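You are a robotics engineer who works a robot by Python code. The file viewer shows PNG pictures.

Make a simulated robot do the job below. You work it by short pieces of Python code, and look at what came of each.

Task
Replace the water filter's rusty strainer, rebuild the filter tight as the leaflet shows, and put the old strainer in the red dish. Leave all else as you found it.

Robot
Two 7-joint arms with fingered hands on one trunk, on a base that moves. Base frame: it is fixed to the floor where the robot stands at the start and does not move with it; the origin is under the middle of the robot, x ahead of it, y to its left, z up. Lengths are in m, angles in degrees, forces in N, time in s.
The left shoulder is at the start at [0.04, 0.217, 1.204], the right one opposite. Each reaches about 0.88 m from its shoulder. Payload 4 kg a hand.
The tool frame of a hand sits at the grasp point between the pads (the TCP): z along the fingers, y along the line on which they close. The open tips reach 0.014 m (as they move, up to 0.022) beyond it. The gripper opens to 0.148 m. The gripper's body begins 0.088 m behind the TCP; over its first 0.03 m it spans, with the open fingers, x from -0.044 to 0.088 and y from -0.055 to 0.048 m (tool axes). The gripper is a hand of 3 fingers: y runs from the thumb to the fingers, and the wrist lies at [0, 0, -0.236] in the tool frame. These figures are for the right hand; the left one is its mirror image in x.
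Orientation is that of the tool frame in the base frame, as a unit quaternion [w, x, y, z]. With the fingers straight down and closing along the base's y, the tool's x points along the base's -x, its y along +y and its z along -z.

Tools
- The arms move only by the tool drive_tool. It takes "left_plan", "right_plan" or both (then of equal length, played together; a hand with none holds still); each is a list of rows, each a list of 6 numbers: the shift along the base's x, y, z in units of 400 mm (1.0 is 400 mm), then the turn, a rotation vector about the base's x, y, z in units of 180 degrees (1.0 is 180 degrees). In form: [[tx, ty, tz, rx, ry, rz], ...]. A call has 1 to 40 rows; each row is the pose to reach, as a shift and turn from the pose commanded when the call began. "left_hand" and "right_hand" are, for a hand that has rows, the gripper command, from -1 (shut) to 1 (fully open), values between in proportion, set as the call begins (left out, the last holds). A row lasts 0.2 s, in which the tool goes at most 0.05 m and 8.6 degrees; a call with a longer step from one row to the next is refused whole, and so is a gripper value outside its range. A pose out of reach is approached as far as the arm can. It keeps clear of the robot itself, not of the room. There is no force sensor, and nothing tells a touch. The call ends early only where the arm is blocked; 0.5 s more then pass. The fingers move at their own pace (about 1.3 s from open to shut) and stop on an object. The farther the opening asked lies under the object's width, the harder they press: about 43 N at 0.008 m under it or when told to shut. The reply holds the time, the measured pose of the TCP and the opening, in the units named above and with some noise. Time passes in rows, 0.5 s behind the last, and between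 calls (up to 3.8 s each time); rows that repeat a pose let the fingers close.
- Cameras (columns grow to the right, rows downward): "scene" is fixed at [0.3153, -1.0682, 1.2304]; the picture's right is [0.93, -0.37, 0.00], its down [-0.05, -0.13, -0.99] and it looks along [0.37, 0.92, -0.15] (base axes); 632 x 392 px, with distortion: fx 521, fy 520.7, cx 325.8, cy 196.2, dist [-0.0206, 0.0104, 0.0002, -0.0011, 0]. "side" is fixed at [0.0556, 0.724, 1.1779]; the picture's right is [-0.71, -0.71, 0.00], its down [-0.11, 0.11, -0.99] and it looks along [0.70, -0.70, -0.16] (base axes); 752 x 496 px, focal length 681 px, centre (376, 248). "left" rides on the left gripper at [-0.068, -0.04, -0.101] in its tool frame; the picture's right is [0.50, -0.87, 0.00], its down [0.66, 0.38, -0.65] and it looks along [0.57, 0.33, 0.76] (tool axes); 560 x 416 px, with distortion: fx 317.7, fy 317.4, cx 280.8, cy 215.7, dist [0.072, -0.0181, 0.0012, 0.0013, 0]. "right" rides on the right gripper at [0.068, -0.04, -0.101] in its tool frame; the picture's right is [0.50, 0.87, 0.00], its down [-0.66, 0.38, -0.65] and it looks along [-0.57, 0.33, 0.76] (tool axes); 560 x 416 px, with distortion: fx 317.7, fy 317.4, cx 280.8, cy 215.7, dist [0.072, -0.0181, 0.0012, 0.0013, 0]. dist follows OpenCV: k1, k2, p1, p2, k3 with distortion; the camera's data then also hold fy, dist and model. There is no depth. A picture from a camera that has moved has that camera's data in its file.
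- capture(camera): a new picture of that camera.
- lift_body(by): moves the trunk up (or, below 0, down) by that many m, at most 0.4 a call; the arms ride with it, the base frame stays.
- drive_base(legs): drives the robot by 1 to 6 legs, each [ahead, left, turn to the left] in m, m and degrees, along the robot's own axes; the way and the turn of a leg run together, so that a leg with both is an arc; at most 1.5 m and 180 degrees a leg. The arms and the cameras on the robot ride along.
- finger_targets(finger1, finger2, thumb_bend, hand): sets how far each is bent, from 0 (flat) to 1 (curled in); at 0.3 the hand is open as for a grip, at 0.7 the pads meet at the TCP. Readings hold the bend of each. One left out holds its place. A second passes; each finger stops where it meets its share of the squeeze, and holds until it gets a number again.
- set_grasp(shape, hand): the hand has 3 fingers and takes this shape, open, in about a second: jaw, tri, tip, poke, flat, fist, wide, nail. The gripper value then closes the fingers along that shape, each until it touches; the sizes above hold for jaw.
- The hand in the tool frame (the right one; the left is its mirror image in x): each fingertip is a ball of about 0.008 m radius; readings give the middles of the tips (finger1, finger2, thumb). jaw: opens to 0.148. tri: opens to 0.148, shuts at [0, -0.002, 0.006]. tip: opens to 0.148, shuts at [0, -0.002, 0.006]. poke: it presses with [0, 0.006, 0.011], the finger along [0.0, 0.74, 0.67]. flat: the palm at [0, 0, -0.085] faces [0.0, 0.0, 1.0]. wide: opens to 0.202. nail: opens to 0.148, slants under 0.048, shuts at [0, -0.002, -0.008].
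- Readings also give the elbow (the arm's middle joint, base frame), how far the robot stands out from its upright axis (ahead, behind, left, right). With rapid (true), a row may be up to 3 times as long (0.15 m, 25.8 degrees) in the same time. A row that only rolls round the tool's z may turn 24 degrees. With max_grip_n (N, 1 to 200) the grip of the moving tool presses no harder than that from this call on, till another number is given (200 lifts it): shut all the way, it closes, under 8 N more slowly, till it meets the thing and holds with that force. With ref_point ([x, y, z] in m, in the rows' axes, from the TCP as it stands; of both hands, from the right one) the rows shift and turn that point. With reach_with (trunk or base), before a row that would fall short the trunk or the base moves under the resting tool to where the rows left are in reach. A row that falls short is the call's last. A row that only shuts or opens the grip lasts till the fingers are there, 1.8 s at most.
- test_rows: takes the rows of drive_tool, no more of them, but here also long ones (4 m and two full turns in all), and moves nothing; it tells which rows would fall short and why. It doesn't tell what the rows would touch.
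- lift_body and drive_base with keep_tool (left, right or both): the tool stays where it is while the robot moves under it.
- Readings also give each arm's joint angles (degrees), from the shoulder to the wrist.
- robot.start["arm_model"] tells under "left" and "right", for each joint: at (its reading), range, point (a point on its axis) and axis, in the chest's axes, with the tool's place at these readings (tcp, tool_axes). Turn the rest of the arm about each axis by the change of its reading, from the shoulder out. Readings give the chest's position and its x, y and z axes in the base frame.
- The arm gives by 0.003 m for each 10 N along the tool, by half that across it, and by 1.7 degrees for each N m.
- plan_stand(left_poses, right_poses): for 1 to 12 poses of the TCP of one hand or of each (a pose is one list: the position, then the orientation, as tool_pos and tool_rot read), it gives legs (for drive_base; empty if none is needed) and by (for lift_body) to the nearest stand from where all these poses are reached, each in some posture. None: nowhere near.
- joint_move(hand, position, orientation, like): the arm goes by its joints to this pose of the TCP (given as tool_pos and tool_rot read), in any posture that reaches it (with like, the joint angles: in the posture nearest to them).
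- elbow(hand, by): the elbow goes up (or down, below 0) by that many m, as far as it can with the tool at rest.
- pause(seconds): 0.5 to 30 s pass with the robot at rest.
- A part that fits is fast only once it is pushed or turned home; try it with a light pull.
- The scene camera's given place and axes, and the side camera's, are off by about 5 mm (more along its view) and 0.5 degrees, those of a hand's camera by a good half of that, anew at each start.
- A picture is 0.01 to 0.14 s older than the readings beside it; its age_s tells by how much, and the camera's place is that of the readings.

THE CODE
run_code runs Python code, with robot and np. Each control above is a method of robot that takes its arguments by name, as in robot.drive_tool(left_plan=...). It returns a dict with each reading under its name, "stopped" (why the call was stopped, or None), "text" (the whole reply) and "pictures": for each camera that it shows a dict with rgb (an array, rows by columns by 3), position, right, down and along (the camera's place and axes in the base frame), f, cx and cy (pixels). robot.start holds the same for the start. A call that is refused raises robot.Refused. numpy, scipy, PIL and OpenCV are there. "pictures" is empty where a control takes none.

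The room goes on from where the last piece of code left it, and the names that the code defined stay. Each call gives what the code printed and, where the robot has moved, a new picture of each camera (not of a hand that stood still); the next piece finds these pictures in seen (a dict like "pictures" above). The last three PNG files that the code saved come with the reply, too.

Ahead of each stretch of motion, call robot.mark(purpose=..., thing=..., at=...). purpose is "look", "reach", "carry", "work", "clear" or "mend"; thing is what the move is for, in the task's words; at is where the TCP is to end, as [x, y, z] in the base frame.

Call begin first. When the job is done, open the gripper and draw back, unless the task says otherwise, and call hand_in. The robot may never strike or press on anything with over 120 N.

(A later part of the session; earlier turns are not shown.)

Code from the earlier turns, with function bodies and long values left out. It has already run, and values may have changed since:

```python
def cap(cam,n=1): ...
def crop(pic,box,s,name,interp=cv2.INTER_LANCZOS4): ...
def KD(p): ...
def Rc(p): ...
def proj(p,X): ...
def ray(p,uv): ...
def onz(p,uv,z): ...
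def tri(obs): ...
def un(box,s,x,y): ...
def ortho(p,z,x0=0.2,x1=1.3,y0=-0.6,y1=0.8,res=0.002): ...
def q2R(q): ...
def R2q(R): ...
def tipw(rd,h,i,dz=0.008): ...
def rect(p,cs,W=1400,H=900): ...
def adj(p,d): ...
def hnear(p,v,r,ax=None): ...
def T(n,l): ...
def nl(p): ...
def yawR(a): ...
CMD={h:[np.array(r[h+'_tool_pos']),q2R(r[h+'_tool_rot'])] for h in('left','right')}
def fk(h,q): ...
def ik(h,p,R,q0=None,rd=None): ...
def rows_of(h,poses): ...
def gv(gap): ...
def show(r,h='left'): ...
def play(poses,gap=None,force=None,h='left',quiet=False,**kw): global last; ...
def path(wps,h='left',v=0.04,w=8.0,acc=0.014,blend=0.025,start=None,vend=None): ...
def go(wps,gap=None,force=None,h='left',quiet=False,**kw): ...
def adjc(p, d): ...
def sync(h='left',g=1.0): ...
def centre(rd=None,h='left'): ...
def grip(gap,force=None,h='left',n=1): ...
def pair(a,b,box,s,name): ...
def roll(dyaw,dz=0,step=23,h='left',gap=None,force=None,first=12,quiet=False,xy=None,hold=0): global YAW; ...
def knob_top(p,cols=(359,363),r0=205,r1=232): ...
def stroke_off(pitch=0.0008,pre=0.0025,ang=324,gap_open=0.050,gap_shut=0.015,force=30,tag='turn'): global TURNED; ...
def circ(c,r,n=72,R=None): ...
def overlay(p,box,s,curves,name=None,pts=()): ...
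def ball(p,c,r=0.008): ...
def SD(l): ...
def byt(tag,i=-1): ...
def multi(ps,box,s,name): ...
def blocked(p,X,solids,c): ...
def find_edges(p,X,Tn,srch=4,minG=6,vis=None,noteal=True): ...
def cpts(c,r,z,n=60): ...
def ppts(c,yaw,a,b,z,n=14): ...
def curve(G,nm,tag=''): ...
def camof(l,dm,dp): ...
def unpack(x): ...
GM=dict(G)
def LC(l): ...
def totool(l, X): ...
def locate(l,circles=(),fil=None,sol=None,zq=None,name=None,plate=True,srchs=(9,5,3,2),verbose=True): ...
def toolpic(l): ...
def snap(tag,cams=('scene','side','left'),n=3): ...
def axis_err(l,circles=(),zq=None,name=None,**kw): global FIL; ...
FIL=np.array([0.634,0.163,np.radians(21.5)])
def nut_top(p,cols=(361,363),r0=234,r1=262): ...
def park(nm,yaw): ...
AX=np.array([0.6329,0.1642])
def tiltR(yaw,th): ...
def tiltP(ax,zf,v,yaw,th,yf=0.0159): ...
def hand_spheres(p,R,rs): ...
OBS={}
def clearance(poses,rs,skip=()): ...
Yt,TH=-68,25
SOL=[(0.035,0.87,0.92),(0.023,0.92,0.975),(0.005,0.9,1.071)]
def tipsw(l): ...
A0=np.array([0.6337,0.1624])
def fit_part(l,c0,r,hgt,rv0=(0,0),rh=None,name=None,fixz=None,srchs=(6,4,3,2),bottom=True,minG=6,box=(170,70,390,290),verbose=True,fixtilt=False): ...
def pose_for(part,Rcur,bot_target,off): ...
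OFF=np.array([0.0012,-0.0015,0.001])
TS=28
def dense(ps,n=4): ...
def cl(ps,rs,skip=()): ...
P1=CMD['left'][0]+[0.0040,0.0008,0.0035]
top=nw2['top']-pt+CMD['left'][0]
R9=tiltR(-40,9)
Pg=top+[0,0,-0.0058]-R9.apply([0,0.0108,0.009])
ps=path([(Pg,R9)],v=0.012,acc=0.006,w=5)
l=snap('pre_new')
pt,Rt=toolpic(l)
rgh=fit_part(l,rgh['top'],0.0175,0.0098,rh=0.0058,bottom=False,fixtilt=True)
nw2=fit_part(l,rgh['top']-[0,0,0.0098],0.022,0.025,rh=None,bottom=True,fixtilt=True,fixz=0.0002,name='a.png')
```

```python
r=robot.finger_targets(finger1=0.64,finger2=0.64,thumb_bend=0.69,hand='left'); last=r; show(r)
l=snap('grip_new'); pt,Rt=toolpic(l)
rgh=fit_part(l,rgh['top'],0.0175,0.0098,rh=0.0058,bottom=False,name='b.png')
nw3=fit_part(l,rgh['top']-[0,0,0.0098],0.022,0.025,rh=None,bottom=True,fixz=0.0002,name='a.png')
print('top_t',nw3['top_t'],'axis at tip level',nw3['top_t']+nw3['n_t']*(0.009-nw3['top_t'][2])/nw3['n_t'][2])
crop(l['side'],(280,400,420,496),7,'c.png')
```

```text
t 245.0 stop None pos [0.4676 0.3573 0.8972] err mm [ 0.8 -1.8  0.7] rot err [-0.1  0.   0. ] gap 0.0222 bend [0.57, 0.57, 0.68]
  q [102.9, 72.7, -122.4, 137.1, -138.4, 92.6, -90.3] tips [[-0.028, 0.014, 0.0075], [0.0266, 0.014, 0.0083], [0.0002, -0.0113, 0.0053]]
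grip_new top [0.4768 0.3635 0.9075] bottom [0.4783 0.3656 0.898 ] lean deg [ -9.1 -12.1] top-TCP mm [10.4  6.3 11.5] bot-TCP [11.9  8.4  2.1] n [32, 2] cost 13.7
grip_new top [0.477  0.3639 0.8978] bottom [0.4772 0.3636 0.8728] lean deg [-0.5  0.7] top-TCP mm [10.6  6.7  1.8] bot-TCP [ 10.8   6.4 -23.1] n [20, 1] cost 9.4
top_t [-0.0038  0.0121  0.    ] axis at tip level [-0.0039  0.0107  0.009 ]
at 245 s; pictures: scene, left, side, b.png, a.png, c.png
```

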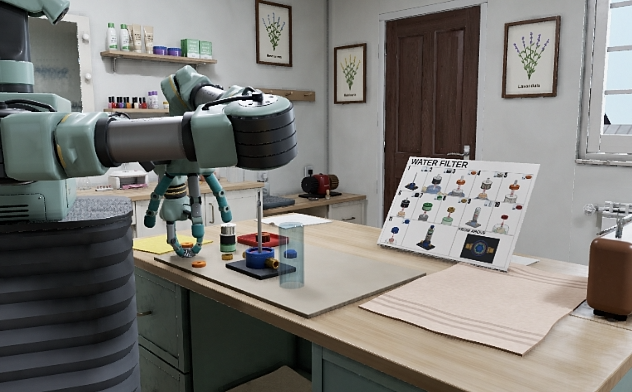

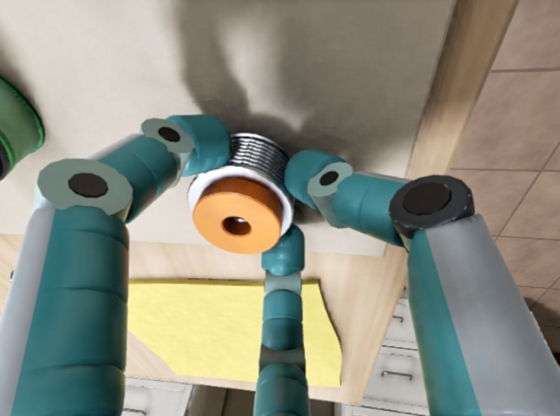

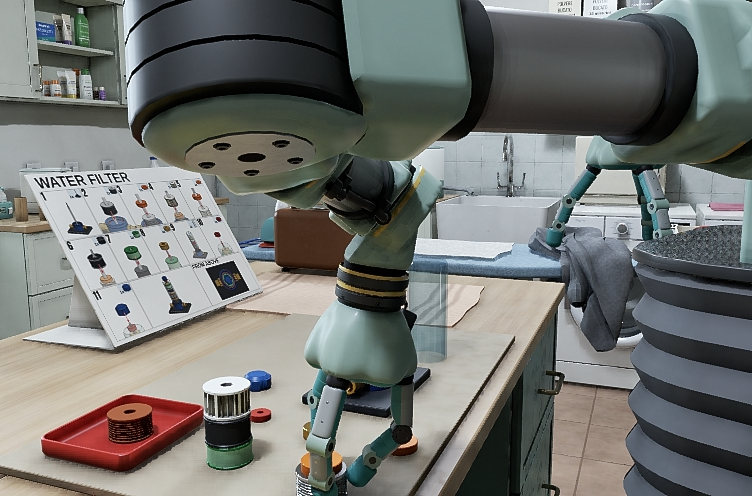

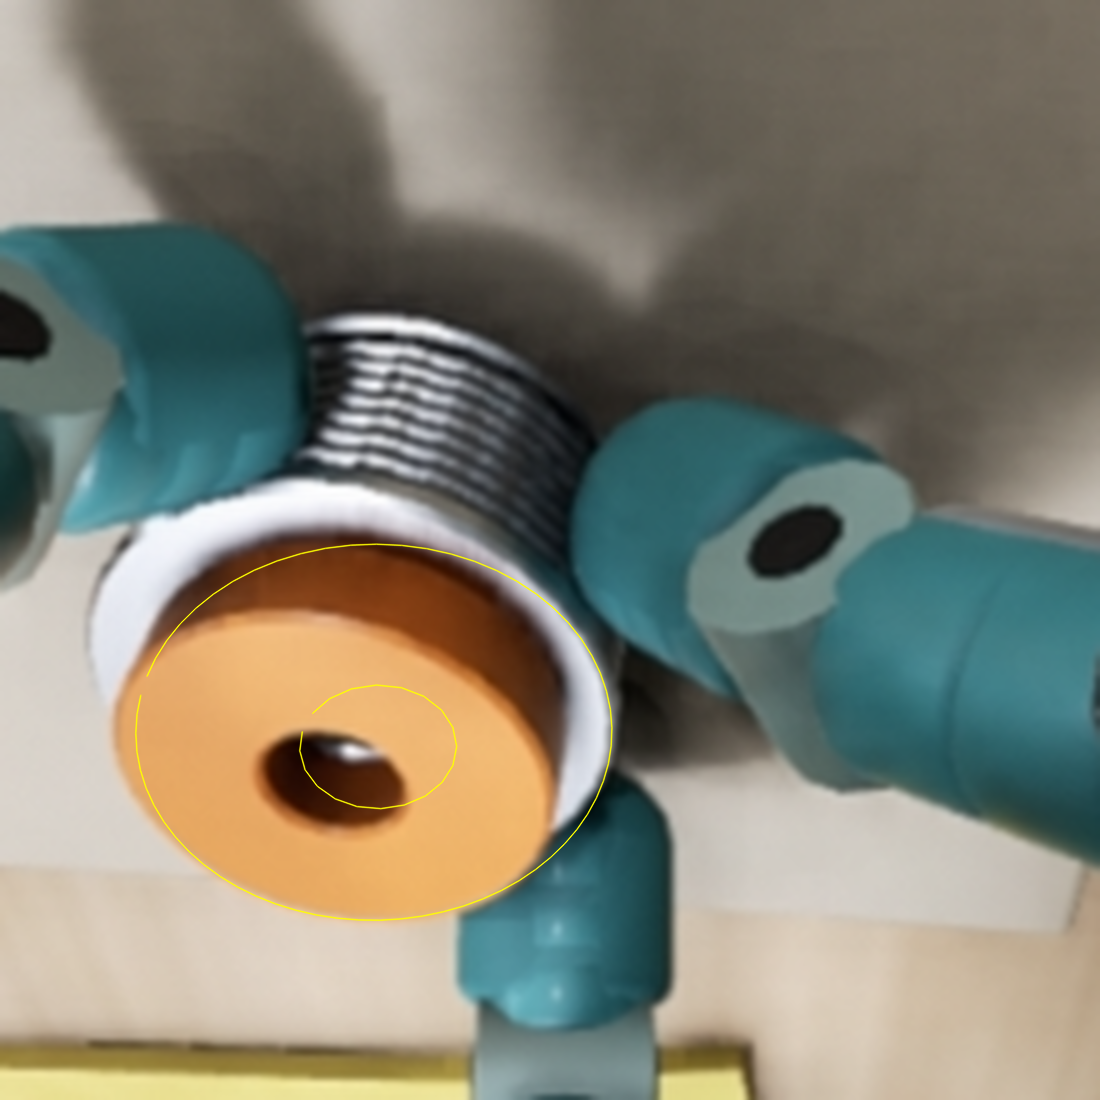

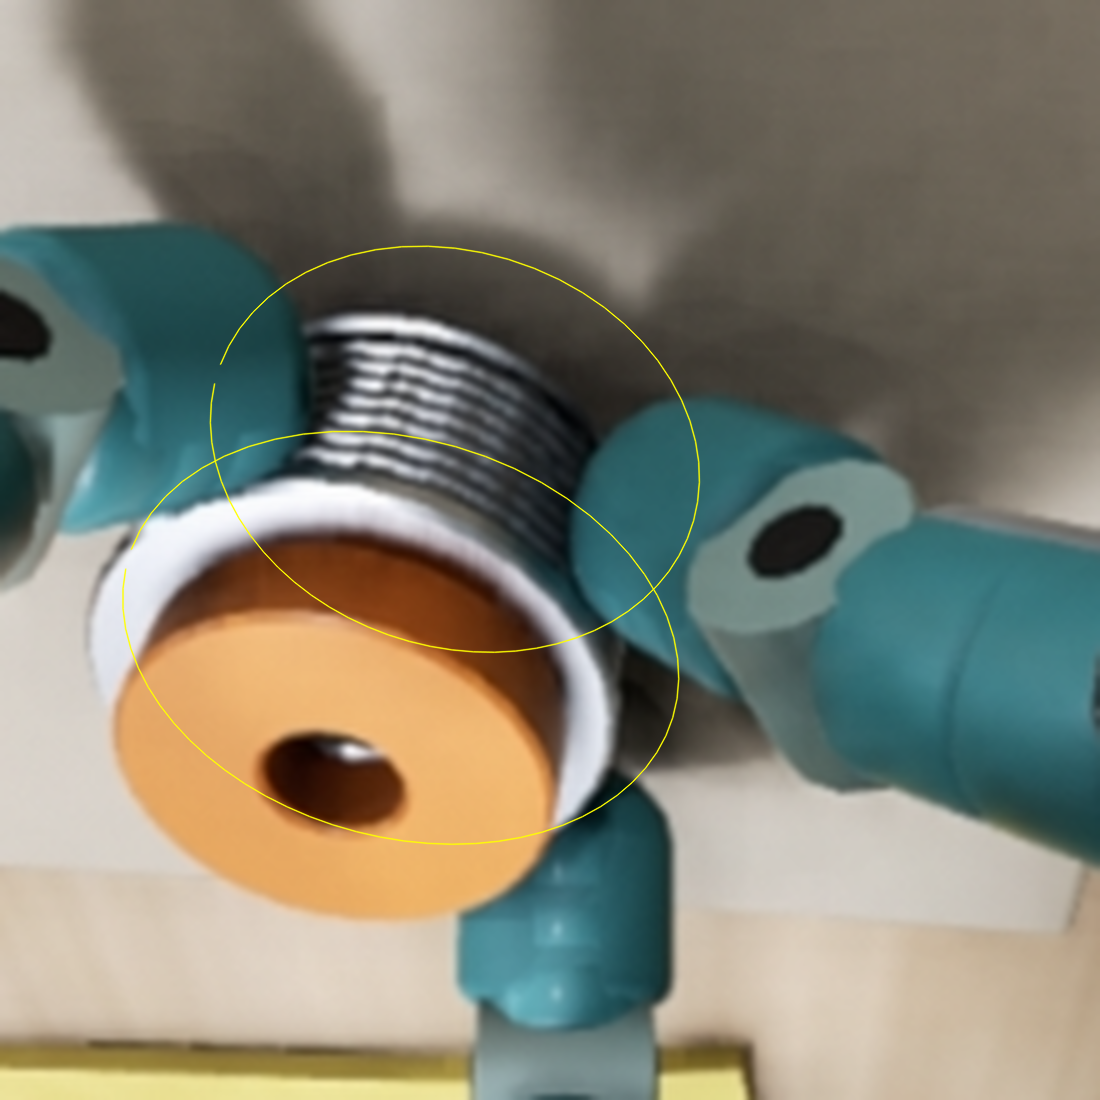

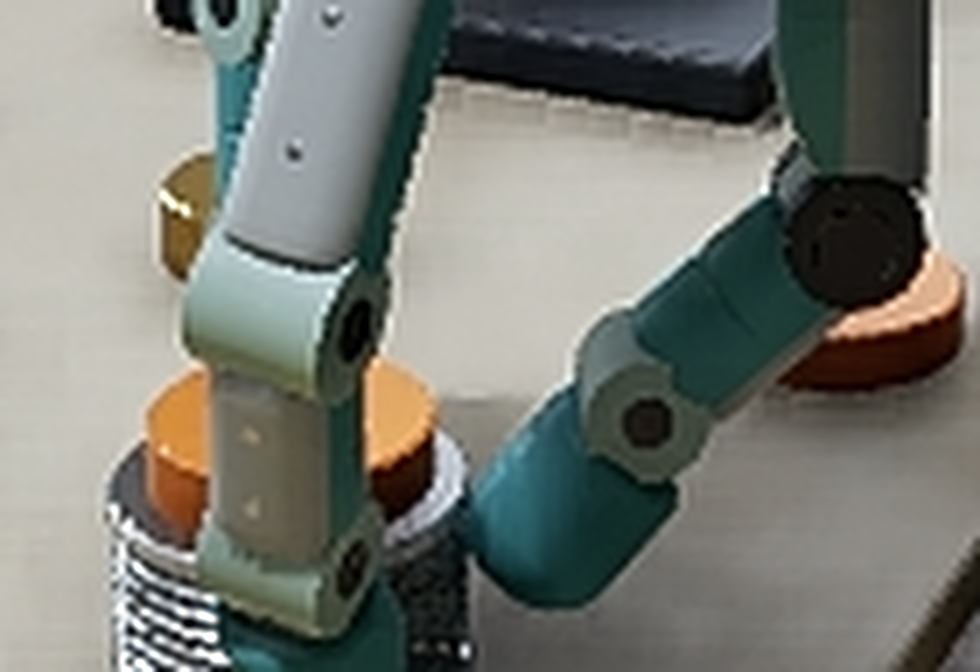

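```python
l=byt('grip_new'); pt,Rt=toolpic(l)
c0=np.ravel(onz(LC(l),(236.6,226),0.9057))
rgh=fit_part(l,c0,0.0175,0.0098,rh=0.0058,bottom=False,name='b.png')
nw3=fit_part(l,rgh['top']-[0,0,0.0098],0.022,0.025,rh=None,bottom=True,fixz=0.0002,name='a.png')
print('top_t',nw3['top_t'],'axis at tip level',nw3['top_t']+nw3['n_t']*(0.008-nw3['top_t'][2])/nw3['n_t'][2]); print(tipsw(l))
print(Yt,TS,A0,AX,FIL,SOL,GM)
```

```text
grip_new top [0.4789 0.3709 0.9056] bottom [0.4788 0.3708 0.8958] lean deg [0.7 0.4] top-TCP mm [12.5 13.6  9.7] bot-TCP [12.4 13.6 -0.1] n [54, 18] cost 11.5
grip_new top [0.4793 0.3732 0.8958] bottom [0.4779 0.3751 0.8709] lean deg [ 3.  -4.5] top-TCP mm [12.8 16.  -0.2] bot-TCP [ 11.5  17.9 -25.1] n [28, 10] cost 10.2
top_t [0.0004 0.0202 0.0033] axis at tip level [0.0009 0.0196 0.008 ]
[[0.4975 0.3507 0.8906]
 [0.4558 0.3859 0.8899]
 [0.4596 0.3494 0.889 ]]
-68 28 [0.6337 0.1624] [0.6329 0.1642] [0.634  0.163  0.3752] [(0.035, 0.87, 0.92), (0.023, 0.92, 0.975), (0.005, 0.9, 1.071)] {'cx': np.float64(0.635852328538986), 'cy': np.float64(0.1648545112916616), 'yaw': np.float64(0.41083779034680484), 'a': np.float64(0.05471586255573206), 'b': np.float64(0.07432961076194644), 'zp': np.float64(0.8808282544553927), 'rk': np.float64(0.011681433609580936), 'zk': np.float64(1.0798356638451272), 'rw': np.float64(0.011761893714084192), 'zw': np.float64(1.061118717363144), 'rg': 0.022, 'zg': np.float64(1.0316311112633303), 'rn': np.float64(0.014555731741732969), 'zn': np.float64(1.0438172701011863), 'rr': np.float64(0.0022), 'zr': np.float64(1.071)}
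at 245 s; pictures: b.png, a.png
```

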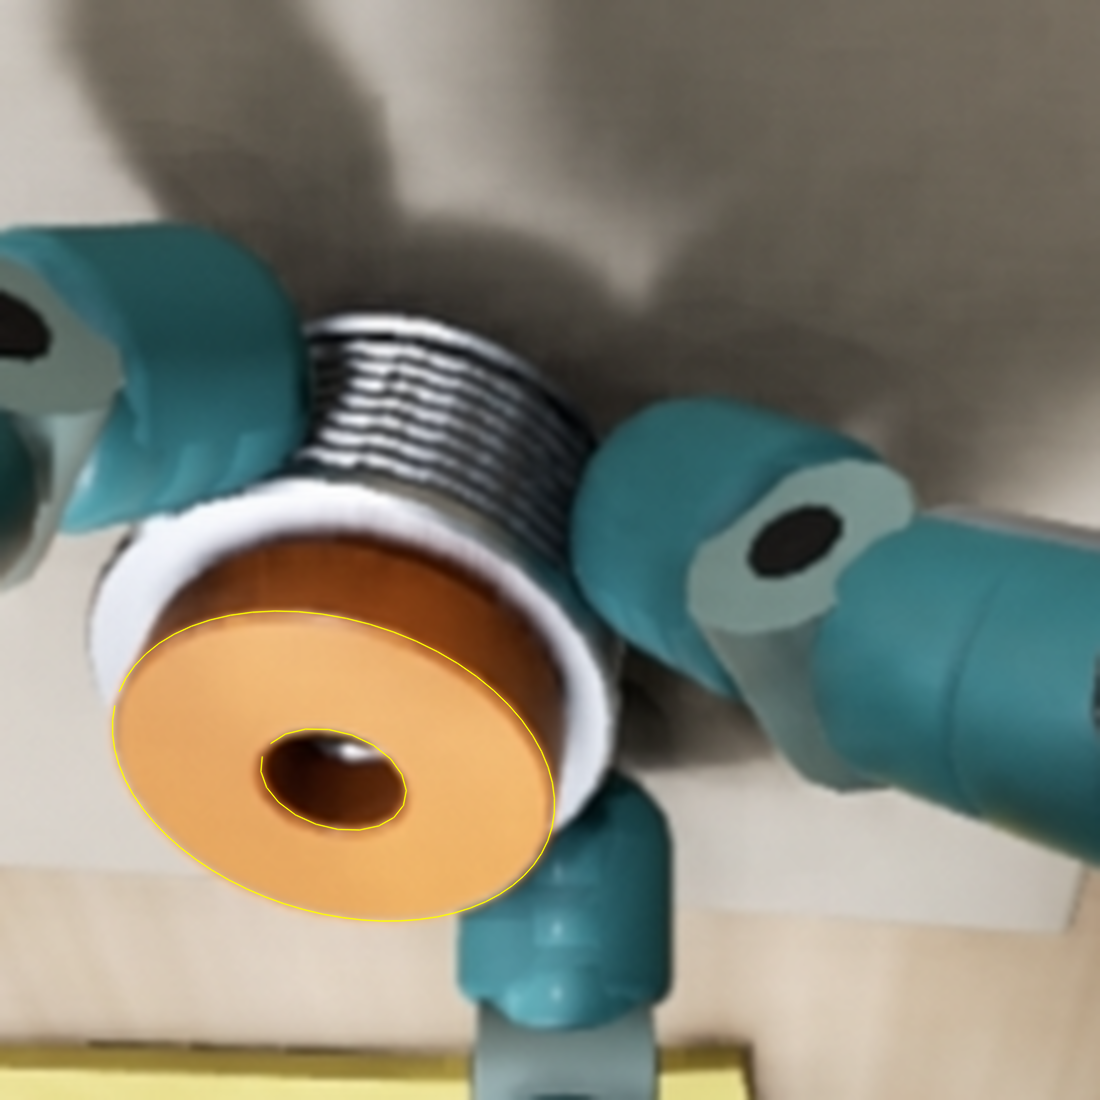

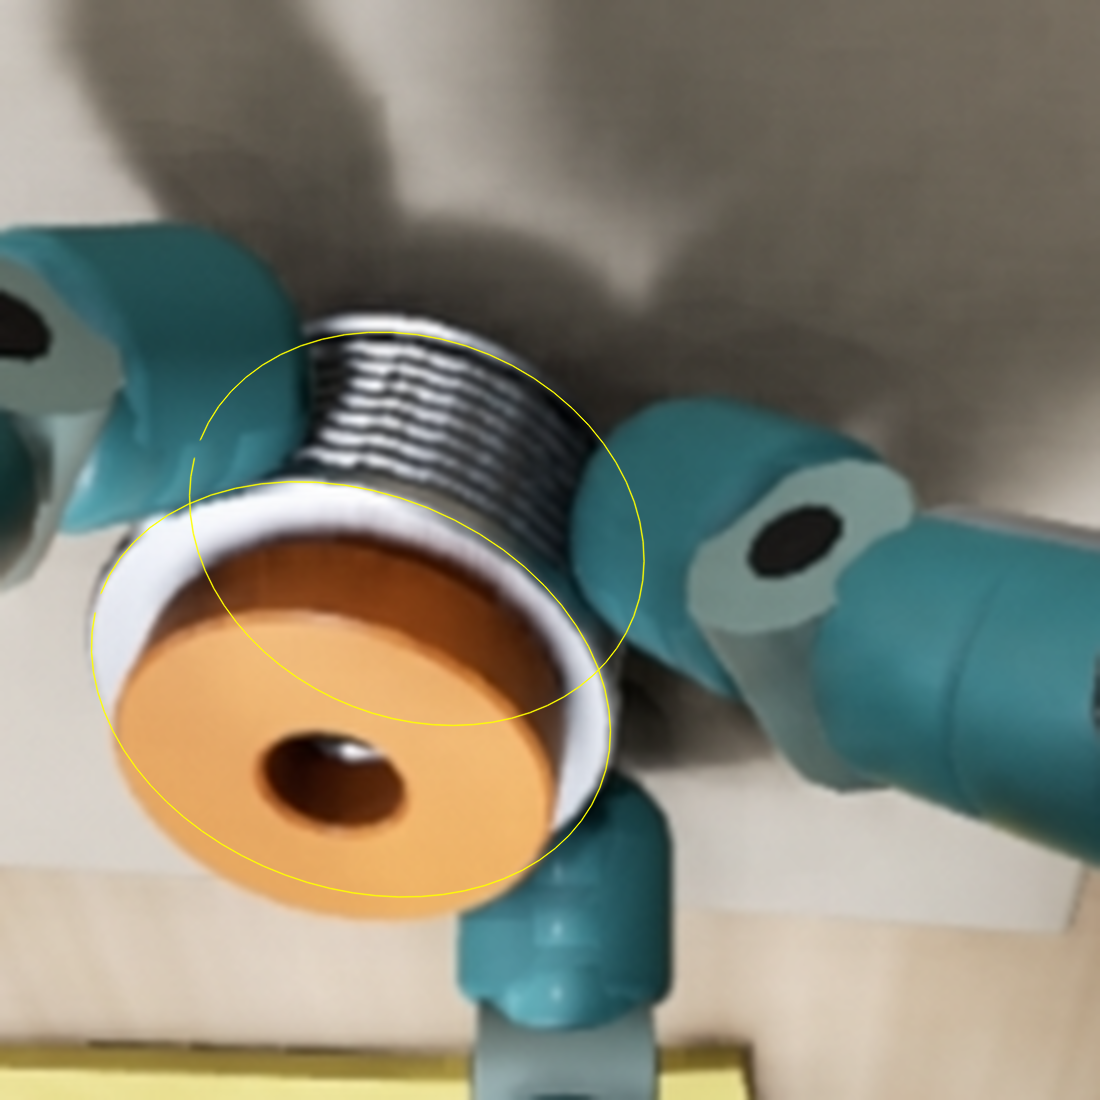

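```python
Rc0=CMD['left'][1]; up_t=Rt.inv().apply([0,0,1])
NEWP=dict(n_t=up_t,ring_t=rgh['top_t'],bot_t=rgh['top_t']-up_t*0.0348+Rt.inv().apply([0,0.0008,0]))
R68=tiltR(-68,9)
Ph=np.r_[A0,1.083]-R68.apply(NEWP['bot_t'])-OFF; print(Ph)
P0=CMD['left'][0].copy()
robot.mark(purpose='carry',thing='new strainer with the lower ring, onto the rod',at=[float(Ph[0]),float(Ph[1]),0.932])
mid=P0+(Ph-P0)*0.68; mid[2]=1.118
ps=path([(P0+[0,0,0.06],Rc0),(mid,tiltR(-60,9)),(Ph+[0,0,0.008],R68),(Ph,R68)],v=0.035,acc=0.007,vend=0.007,blend=0.035)
OBS.pop('new'); print(len(ps),cl(ps[2:],[0.031,0.031,0.012]),robot.test_rows(left_plan=rows_of('left',ps))['text'])
for p,R in ps[-8:]: b=p+OFF+R.apply(NEWP['bot_t']); print(np.round(np.linalg.norm(b[:2]-A0),4),round(b[2],4))
```

```text
[0.6146 0.157  1.1071]
16 {'mat': (18.8, 0, 'f270')} every row is in reach
left fingertips at the last pose, as now bent (base frame): [[0.639, 0.136, 1.102], [0.619, 0.187, 1.102], [0.605, 0.152, 1.101]]
0.1353 1.046
0.11 1.0691
0.0826 1.0868
0.0527 1.0927
0.0271 1.092
0.0084 1.0913
0.0 1.0877
0.0 1.083
at 245 s; pictures: scene, side
```

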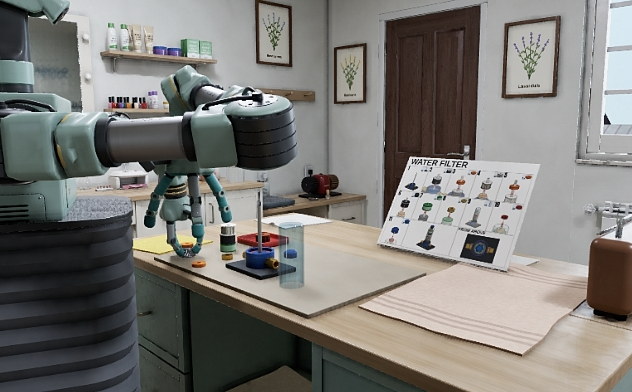

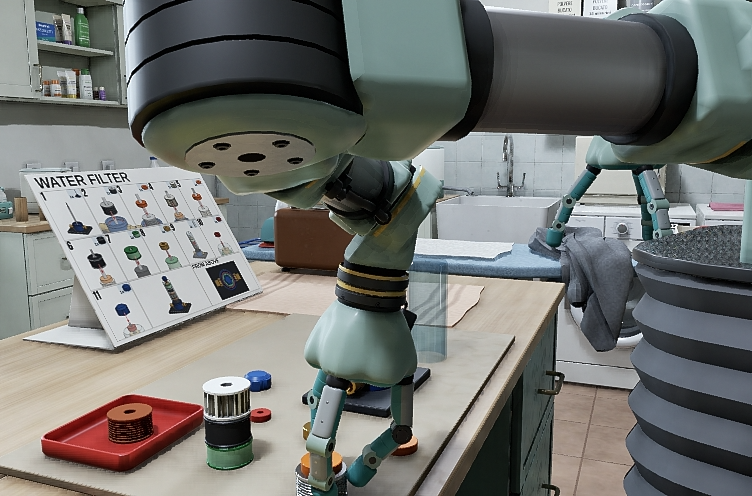

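```python
r=play(ps[:2])
l=snap('lift_new'); pt,Rt=toolpic(l)
g=fit_part(l,pt+Rt.apply(NEWP['ring_t']),0.0175,0.0098,rh=0.0058,bottom=False,name='b.png')
moved=np.linalg.norm(g['top_t']-NEWP['ring_t']); lean=np.degrees(np.hypot(*g['n'][:2])); print('moved',moved,'lean',lean)
if moved<0.0015 and lean<3:
    ps=path([(P0+[0,0,0.06],Rc0),(mid,tiltR(-60,9)),(Ph+[0,0,0.008],R68),(Ph,R68)],v=0.035,acc=0.009,vend=0.007,blend=0.035)
    r=play(ps); YAW=-68
    l=snap('over_rod'); pt,Rt=toolpic(l); print(pt-CMD['left'][0])
    g=fit_part(l,pt+Rt.apply(NEWP['ring_t']),0.0175,0.0098,rh=0.0058,bottom=False,name='b.png')
    SOL=[(0.035,0.87,0.92),(0.005,0.9,1.071)]
    f,A=locate(l,[(0.035,0.920,[])],zq=1.071,name='a.png')
    overlay(SD(l),(330,180,420,270),10,[],'c.png',pts=[np.r_[A0,1.071][None]])
else: crop(l['side'],(280,400,420,496),7,'c.png')
```

```text
t 246.0 stop None pos [0.4668 0.3591 0.9134] err mm [ 0.  -0.   0.8] rot err [-0.1  0.   0. ] gap 0.0223 bend [0.57, 0.57, 0.68]
  q [105.4, 73.3, -121.3, 137.6, -136.5, 95.0, -92.4] tips [[-0.028, 0.014, 0.0075], [0.0266, 0.014, 0.0083], [0.0004, -0.0096, 0.0054]]
lift_new top [0.4804 0.3707 0.9228] bottom [0.4802 0.3705 0.913 ] lean deg [0.8 0.7] top-TCP mm [12.5 13.7  9.5] bot-TCP [12.3 13.6 -0.3] n [54, 19] cost 13.5
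moved 0.00020100411916603928 lean 1.0663802303415262
t 249.4 stop None pos [0.6155 0.1558 1.1086] err mm [ 0.9 -1.2  1.5] rot err [-0.2 -0.1  0.1] gap 0.0223 bend [0.57, 0.57, 0.68]
  q [118.4, 33.7, -103.0, 106.8, -109.0, 104.9, -120.6] tips [[-0.028, 0.014, 0.0075], [0.0266, 0.014, 0.0083], [0.0004, -0.0096, 0.0054]]
[ 0.0009 -0.0013  0.0007]
over_rod top [0.6333 0.1632 1.1167] bottom [0.6332 0.163  1.1069] lean deg [0.7 1.2] top-TCP mm [17.8  7.5  8.9] bot-TCP [17.6  7.3 -0.9] n [55, 20] cost 22.6
over_rod axis [0.6332 0.1624] axis-TCP mm [17.7  6.6] in tool [-0.3 12.9] yaw 21.8 dz 1.0 n [30, 39] cost 17.6
at 249 s; pictures: scene, left, side, b.png, a.png, c.png
```

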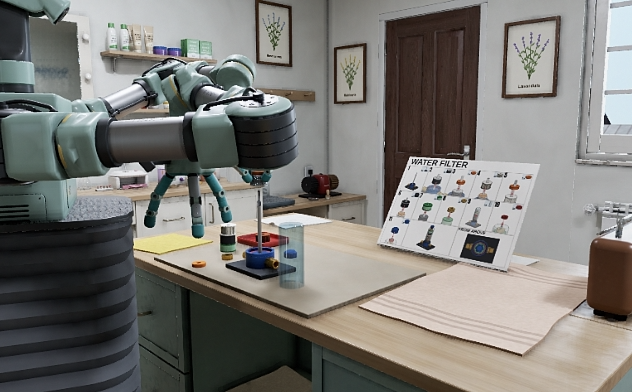

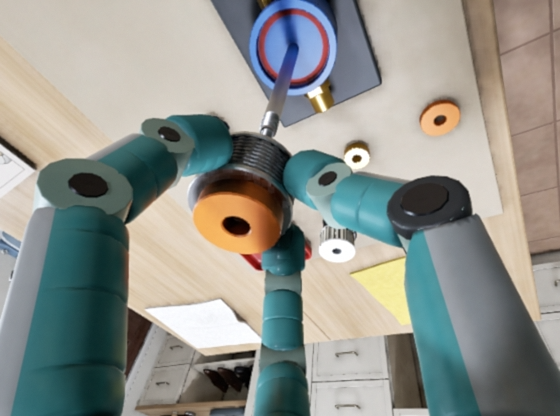

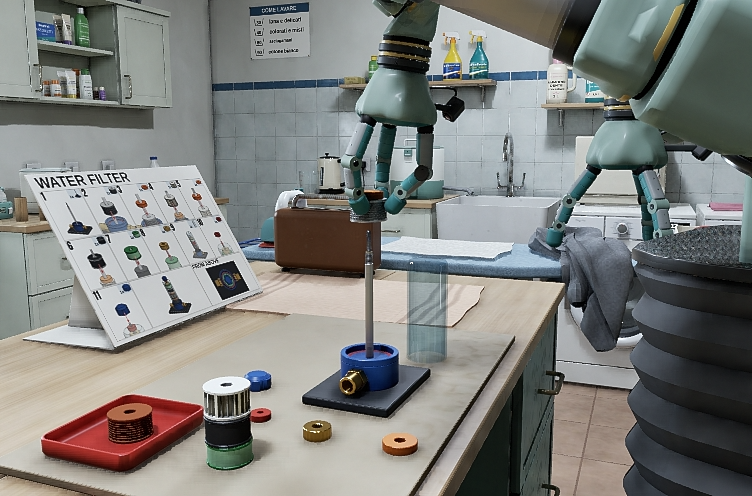

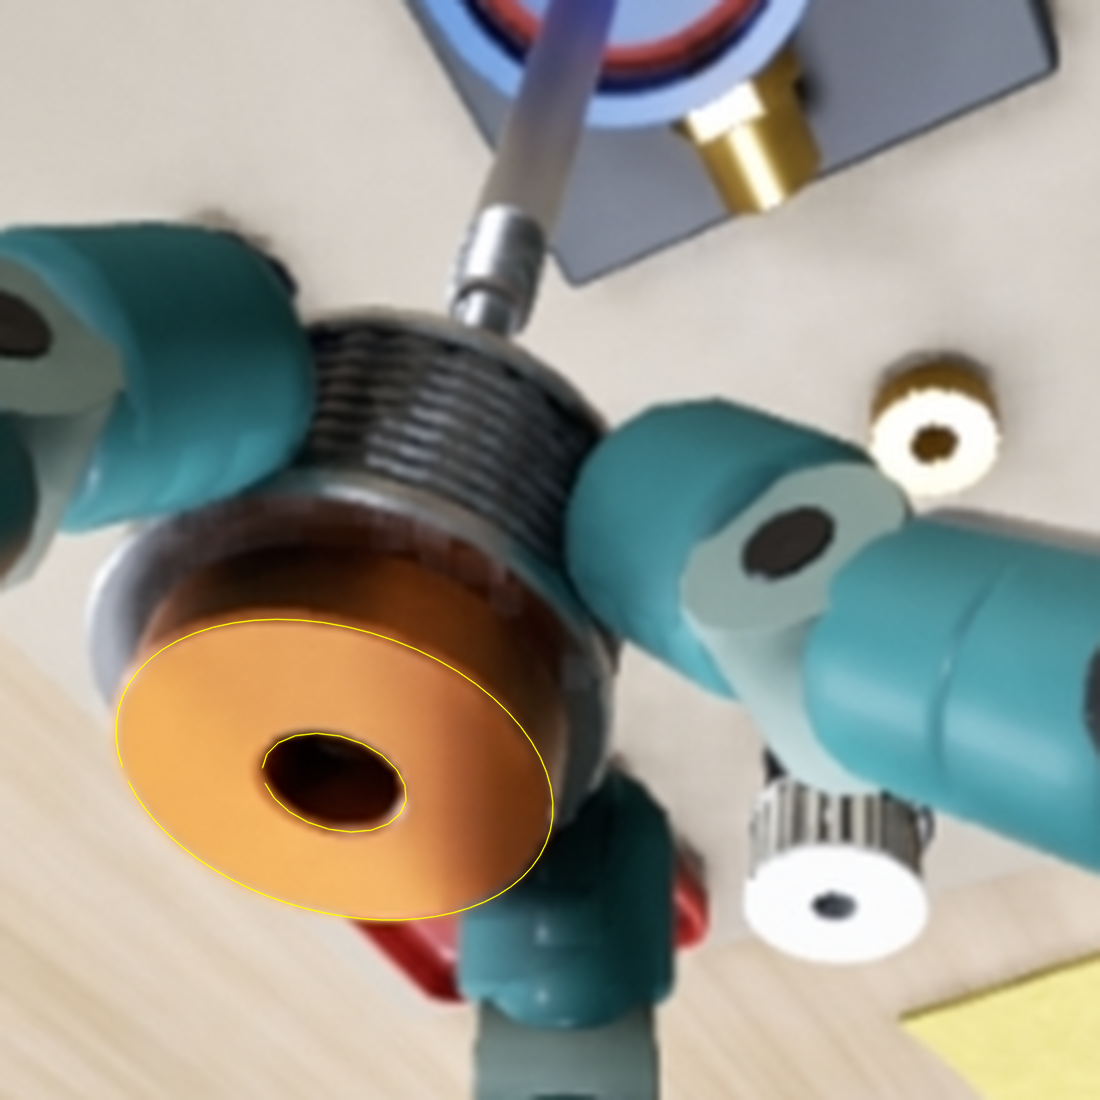

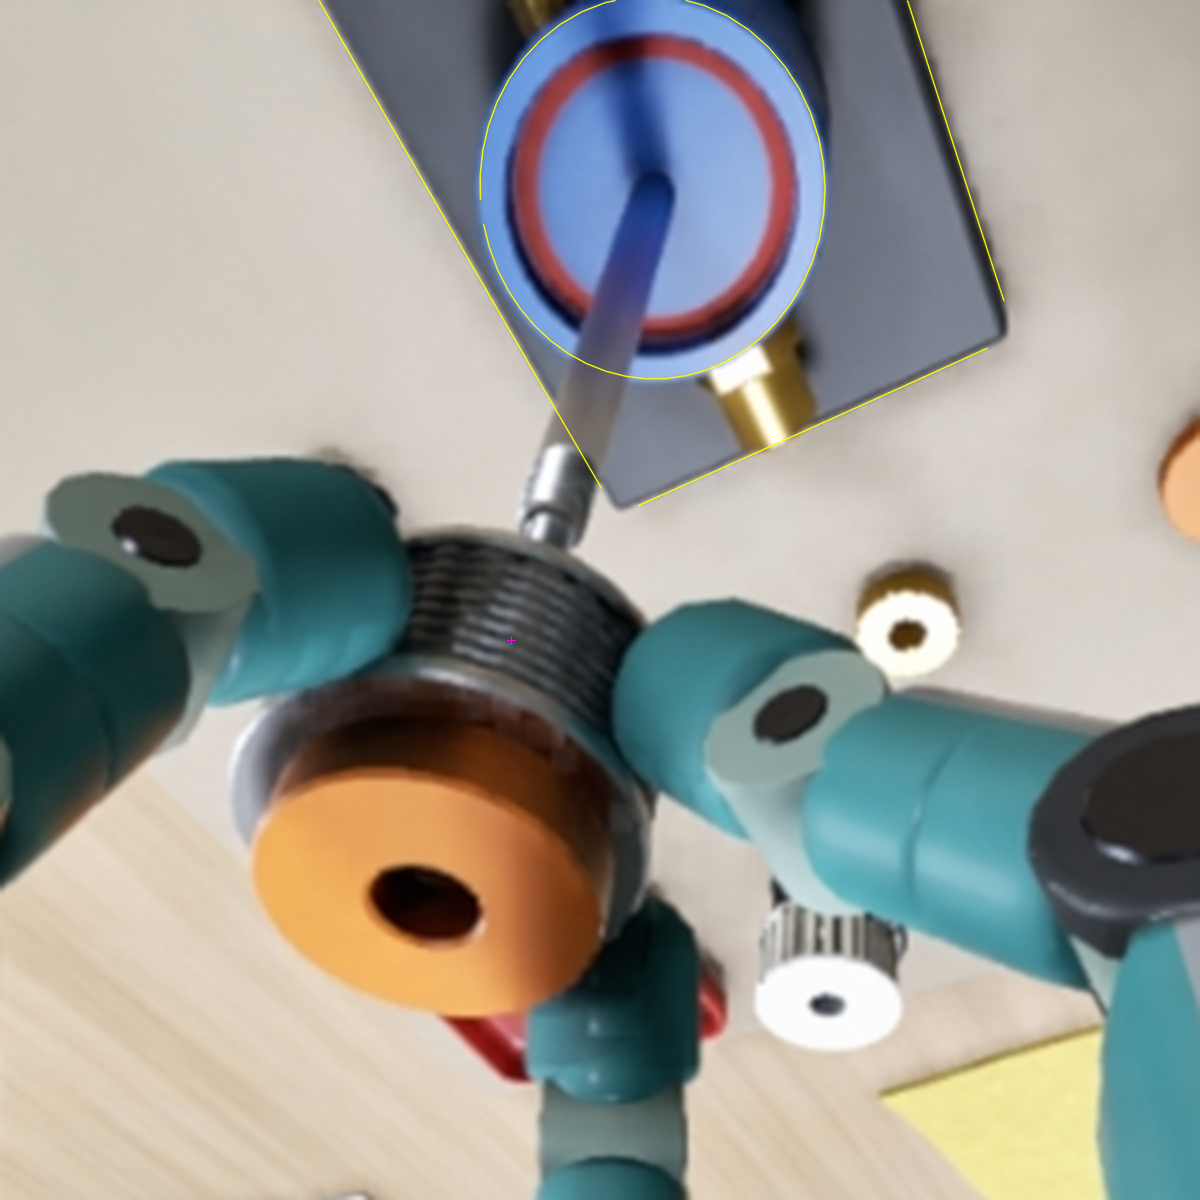

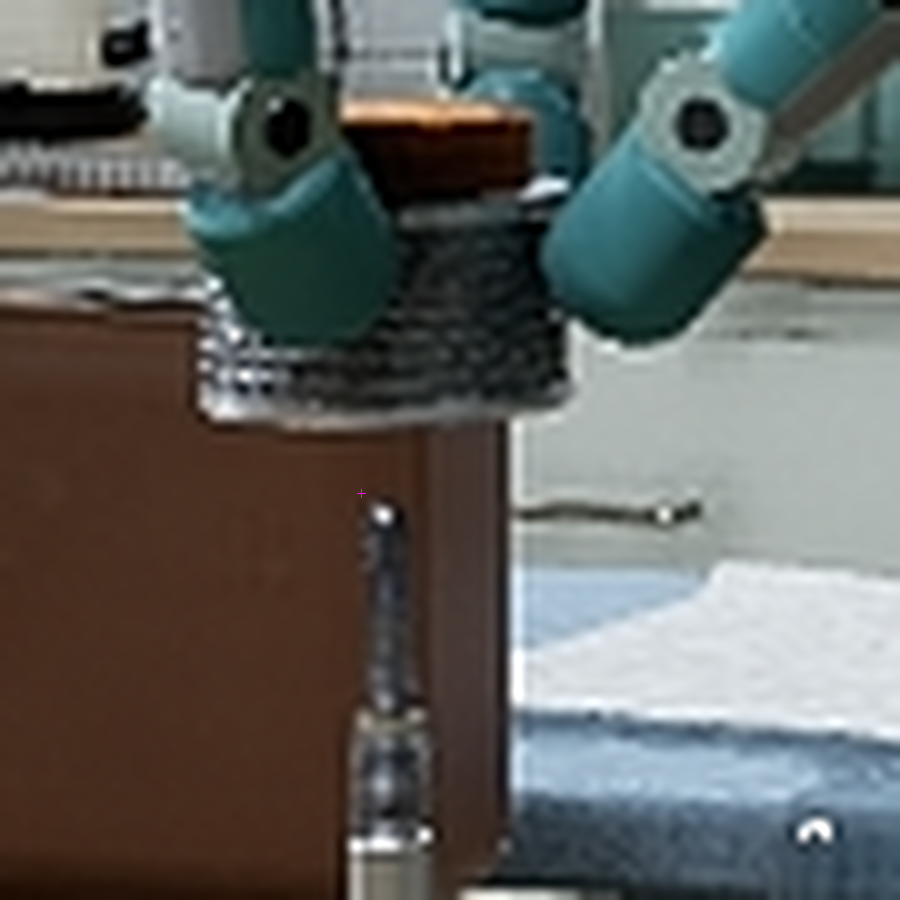

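```python
P1=CMD['left'][0]+[0,-0.0004,-0.034]
r=go([(P1,R68)],v=0.012,acc=0.006,vend=0.005)
l=snap('new_on_tip'); pt,Rt=toolpic(l); print(pt-CMD['left'][0])
g=fit_part(l,pt+Rt.apply(NEWP['ring_t']),0.0175,0.0098,rh=0.0058,bottom=False,name='b.png')
f,A=locate(l,[(0.035,0.920,[])],zq=1.05)
overlay(SD(l),(330,200,420,290),10,[],'c.png');
```

```text
t 250.8 stop None pos [0.6142 0.1559 1.0729] err mm [-0.4 -0.7 -0.2] rot err [-0.2 -0.1  0.1] gap 0.0223 bend [0.57, 0.57, 0.68]
  q [114.6, 34.3, -103.8, 109.4, -111.6, 101.7, -116.6] tips [[-0.028, 0.014, 0.0075], [0.0266, 0.014, 0.0083], [0.0004, -0.0096, 0.0054]]
[ 0.0014 -0.0017 -0.0002]
new_on_tip top [0.6339 0.1625 1.0815] bottom [0.6339 0.1624 1.0717] lean deg [0.2 0.4] top-TCP mm [17.9  7.6  8.6] bot-TCP [17.9  7.5 -1.2] n [55, 20] cost 22.9
new_on_tip axis [0.6345 0.1621] axis-TCP mm [20.3  6.2] in tool [-1.8 17.4] yaw 21.7 dz 1.1 n [31, 43] cost 21.9
at 251 s; pictures: scene, left, side, b.png, c.png
```

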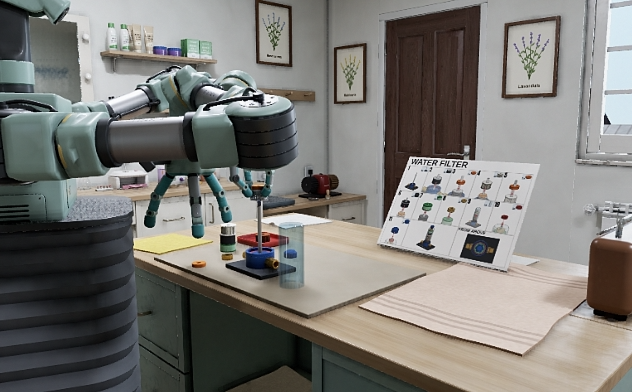

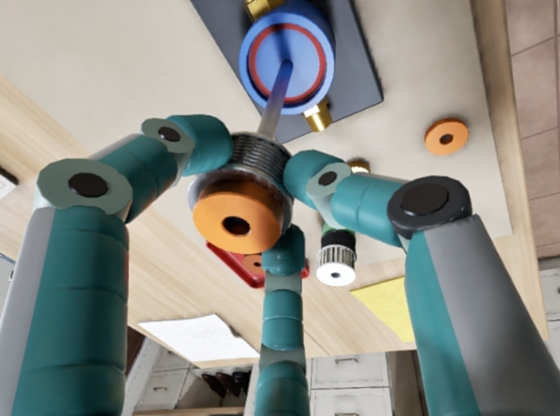

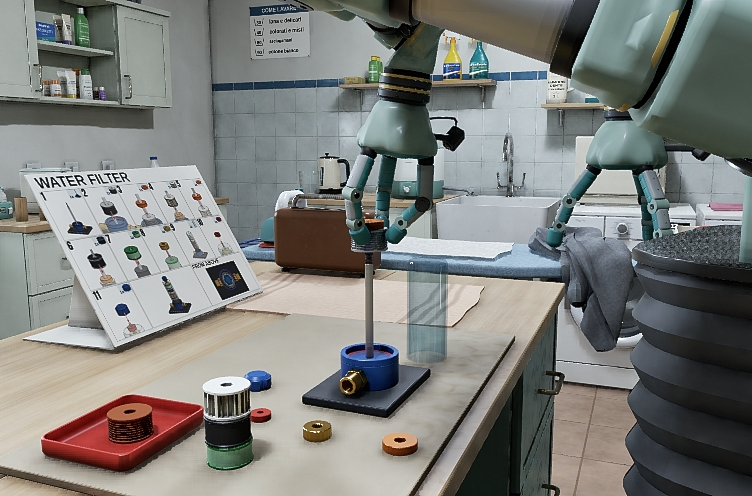

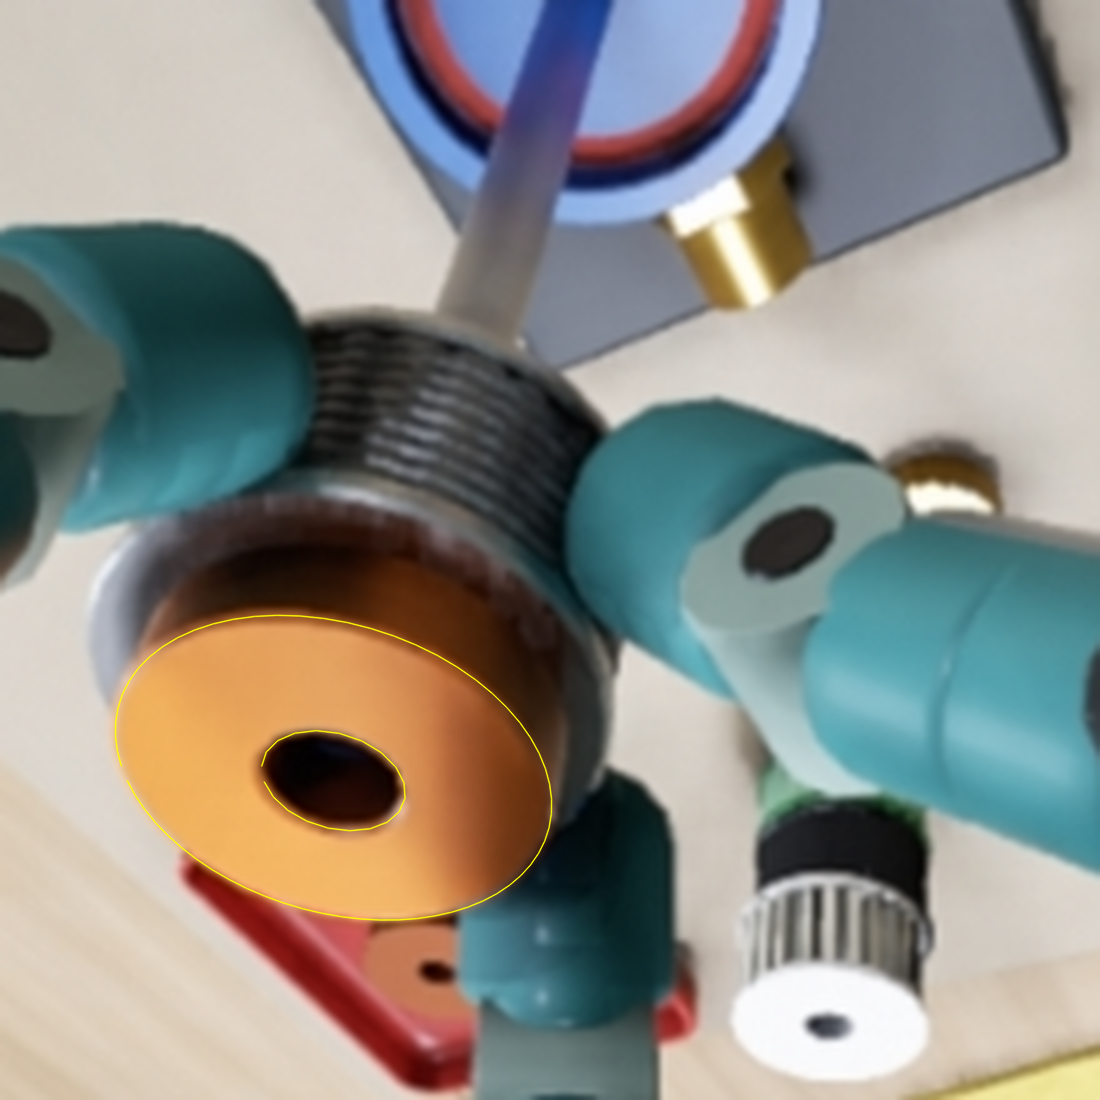

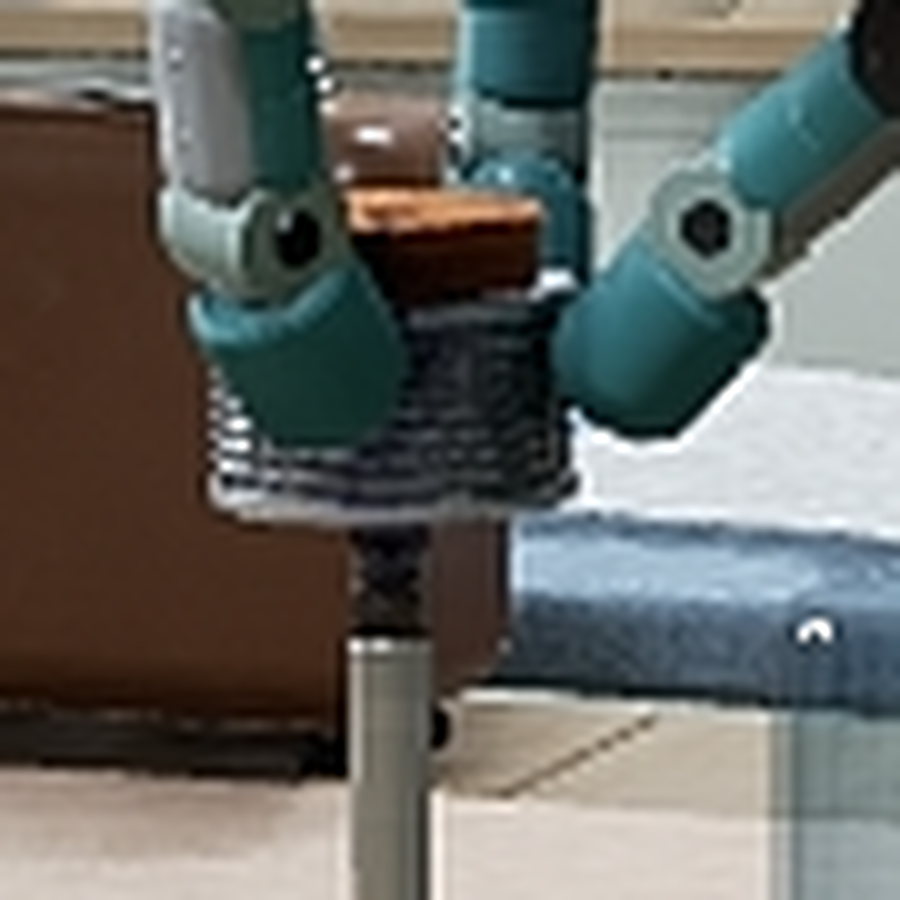

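```python
P1=CMD['left'][0]+[0.0006,0,0]
r=play([(P1+[0,0,-0.001],R68),(P1+[0,0,-0.004],R68),(P1+[0,0,-0.008],R68),(P1+[0,0,-0.012],R68)])
l=snap('new_on_thick'); pt,Rt=toolpic(l)
g2=fit_part(l,pt+Rt.apply(g['top_t']),0.0175,0.0098,rh=0.0058,bottom=False,name='b.png')
moved=np.linalg.norm(g2['top_t']-g['top_t']); print('moved',moved)
if moved<0.0012 and abs(r['left_tool_pos'][2]-CMD['left'][0][2])<0.0025:
    r=go([(np.r_[P1[:2],1.0225],R68)],v=0.009,acc=0.005,vend=0.005)
    l=snap('new_mid'); pt,Rt=toolpic(l); print(pt-CMD['left'][0])
    g2=fit_part(l,pt+Rt.apply(g['top_t']),0.0175,0.0098,rh=0.0058,bottom=False,name='b.png')
    f,A=locate(l,[(0.035,0.920,[])],zq=1.03)
overlay(SD(l),(320,215,430,325),8,[],'c.png');
```

```text
t 252.0 stop None pos [0.616  0.1557 1.0615] err mm [ 0.8 -0.9  0.4] rot err [-0.2 -0.1  0.1] gap 0.0222 bend [0.57, 0.57, 0.68]
  q [113.4, 34.3, -104.2, 109.8, -112.5, 100.6, -115.7] tips [[-0.028, 0.014, 0.0075], [0.0273, 0.014, 0.0078], [0.0004, -0.0096, 0.0054]]
new_on_thick top [0.6343 0.1632 1.0702] bottom [0.634  0.1631 1.0604] lean deg [1.8 0.2] top-TCP mm [17.9  7.6  8.7] bot-TCP [17.6  7.5 -1. ] n [59, 20] cost 22.8
moved 0.0001295683496404293
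t 253.5 stop None pos [0.6153 0.1546 1.0225] err mm [ 0.1 -2.   0. ] rot err [-0.2 -0.1  0.1] gap 0.022 bend [0.57, 0.57, 0.68]
  q [109.1, 34.2, -105.5, 111.3, -115.8, 97.3, -112.0] tips [[-0.0269, 0.014, 0.0085], [0.0283, 0.0123, 0.0089], [0.0002, -0.0101, 0.0061]]
[ 0.     -0.0032  0.0002]
new_mid top [0.6313 0.1609 1.0331] bottom [0.6314 0.1607 1.0233] lean deg [-0.4  1.2] top-TCP mm [16.1  7.6 10.4] bot-TCP [16.2  7.4  0.6] n [50, 19] cost 25.3
new_mid axis [0.6323 0.1612] axis-TCP mm [17.   6.6] in tool [-0.3 19.3] yaw 21.2 dz 0.9 n [19, 43] cost 18.3
at 253 s; pictures: scene, left, side, b.png, c.png
```

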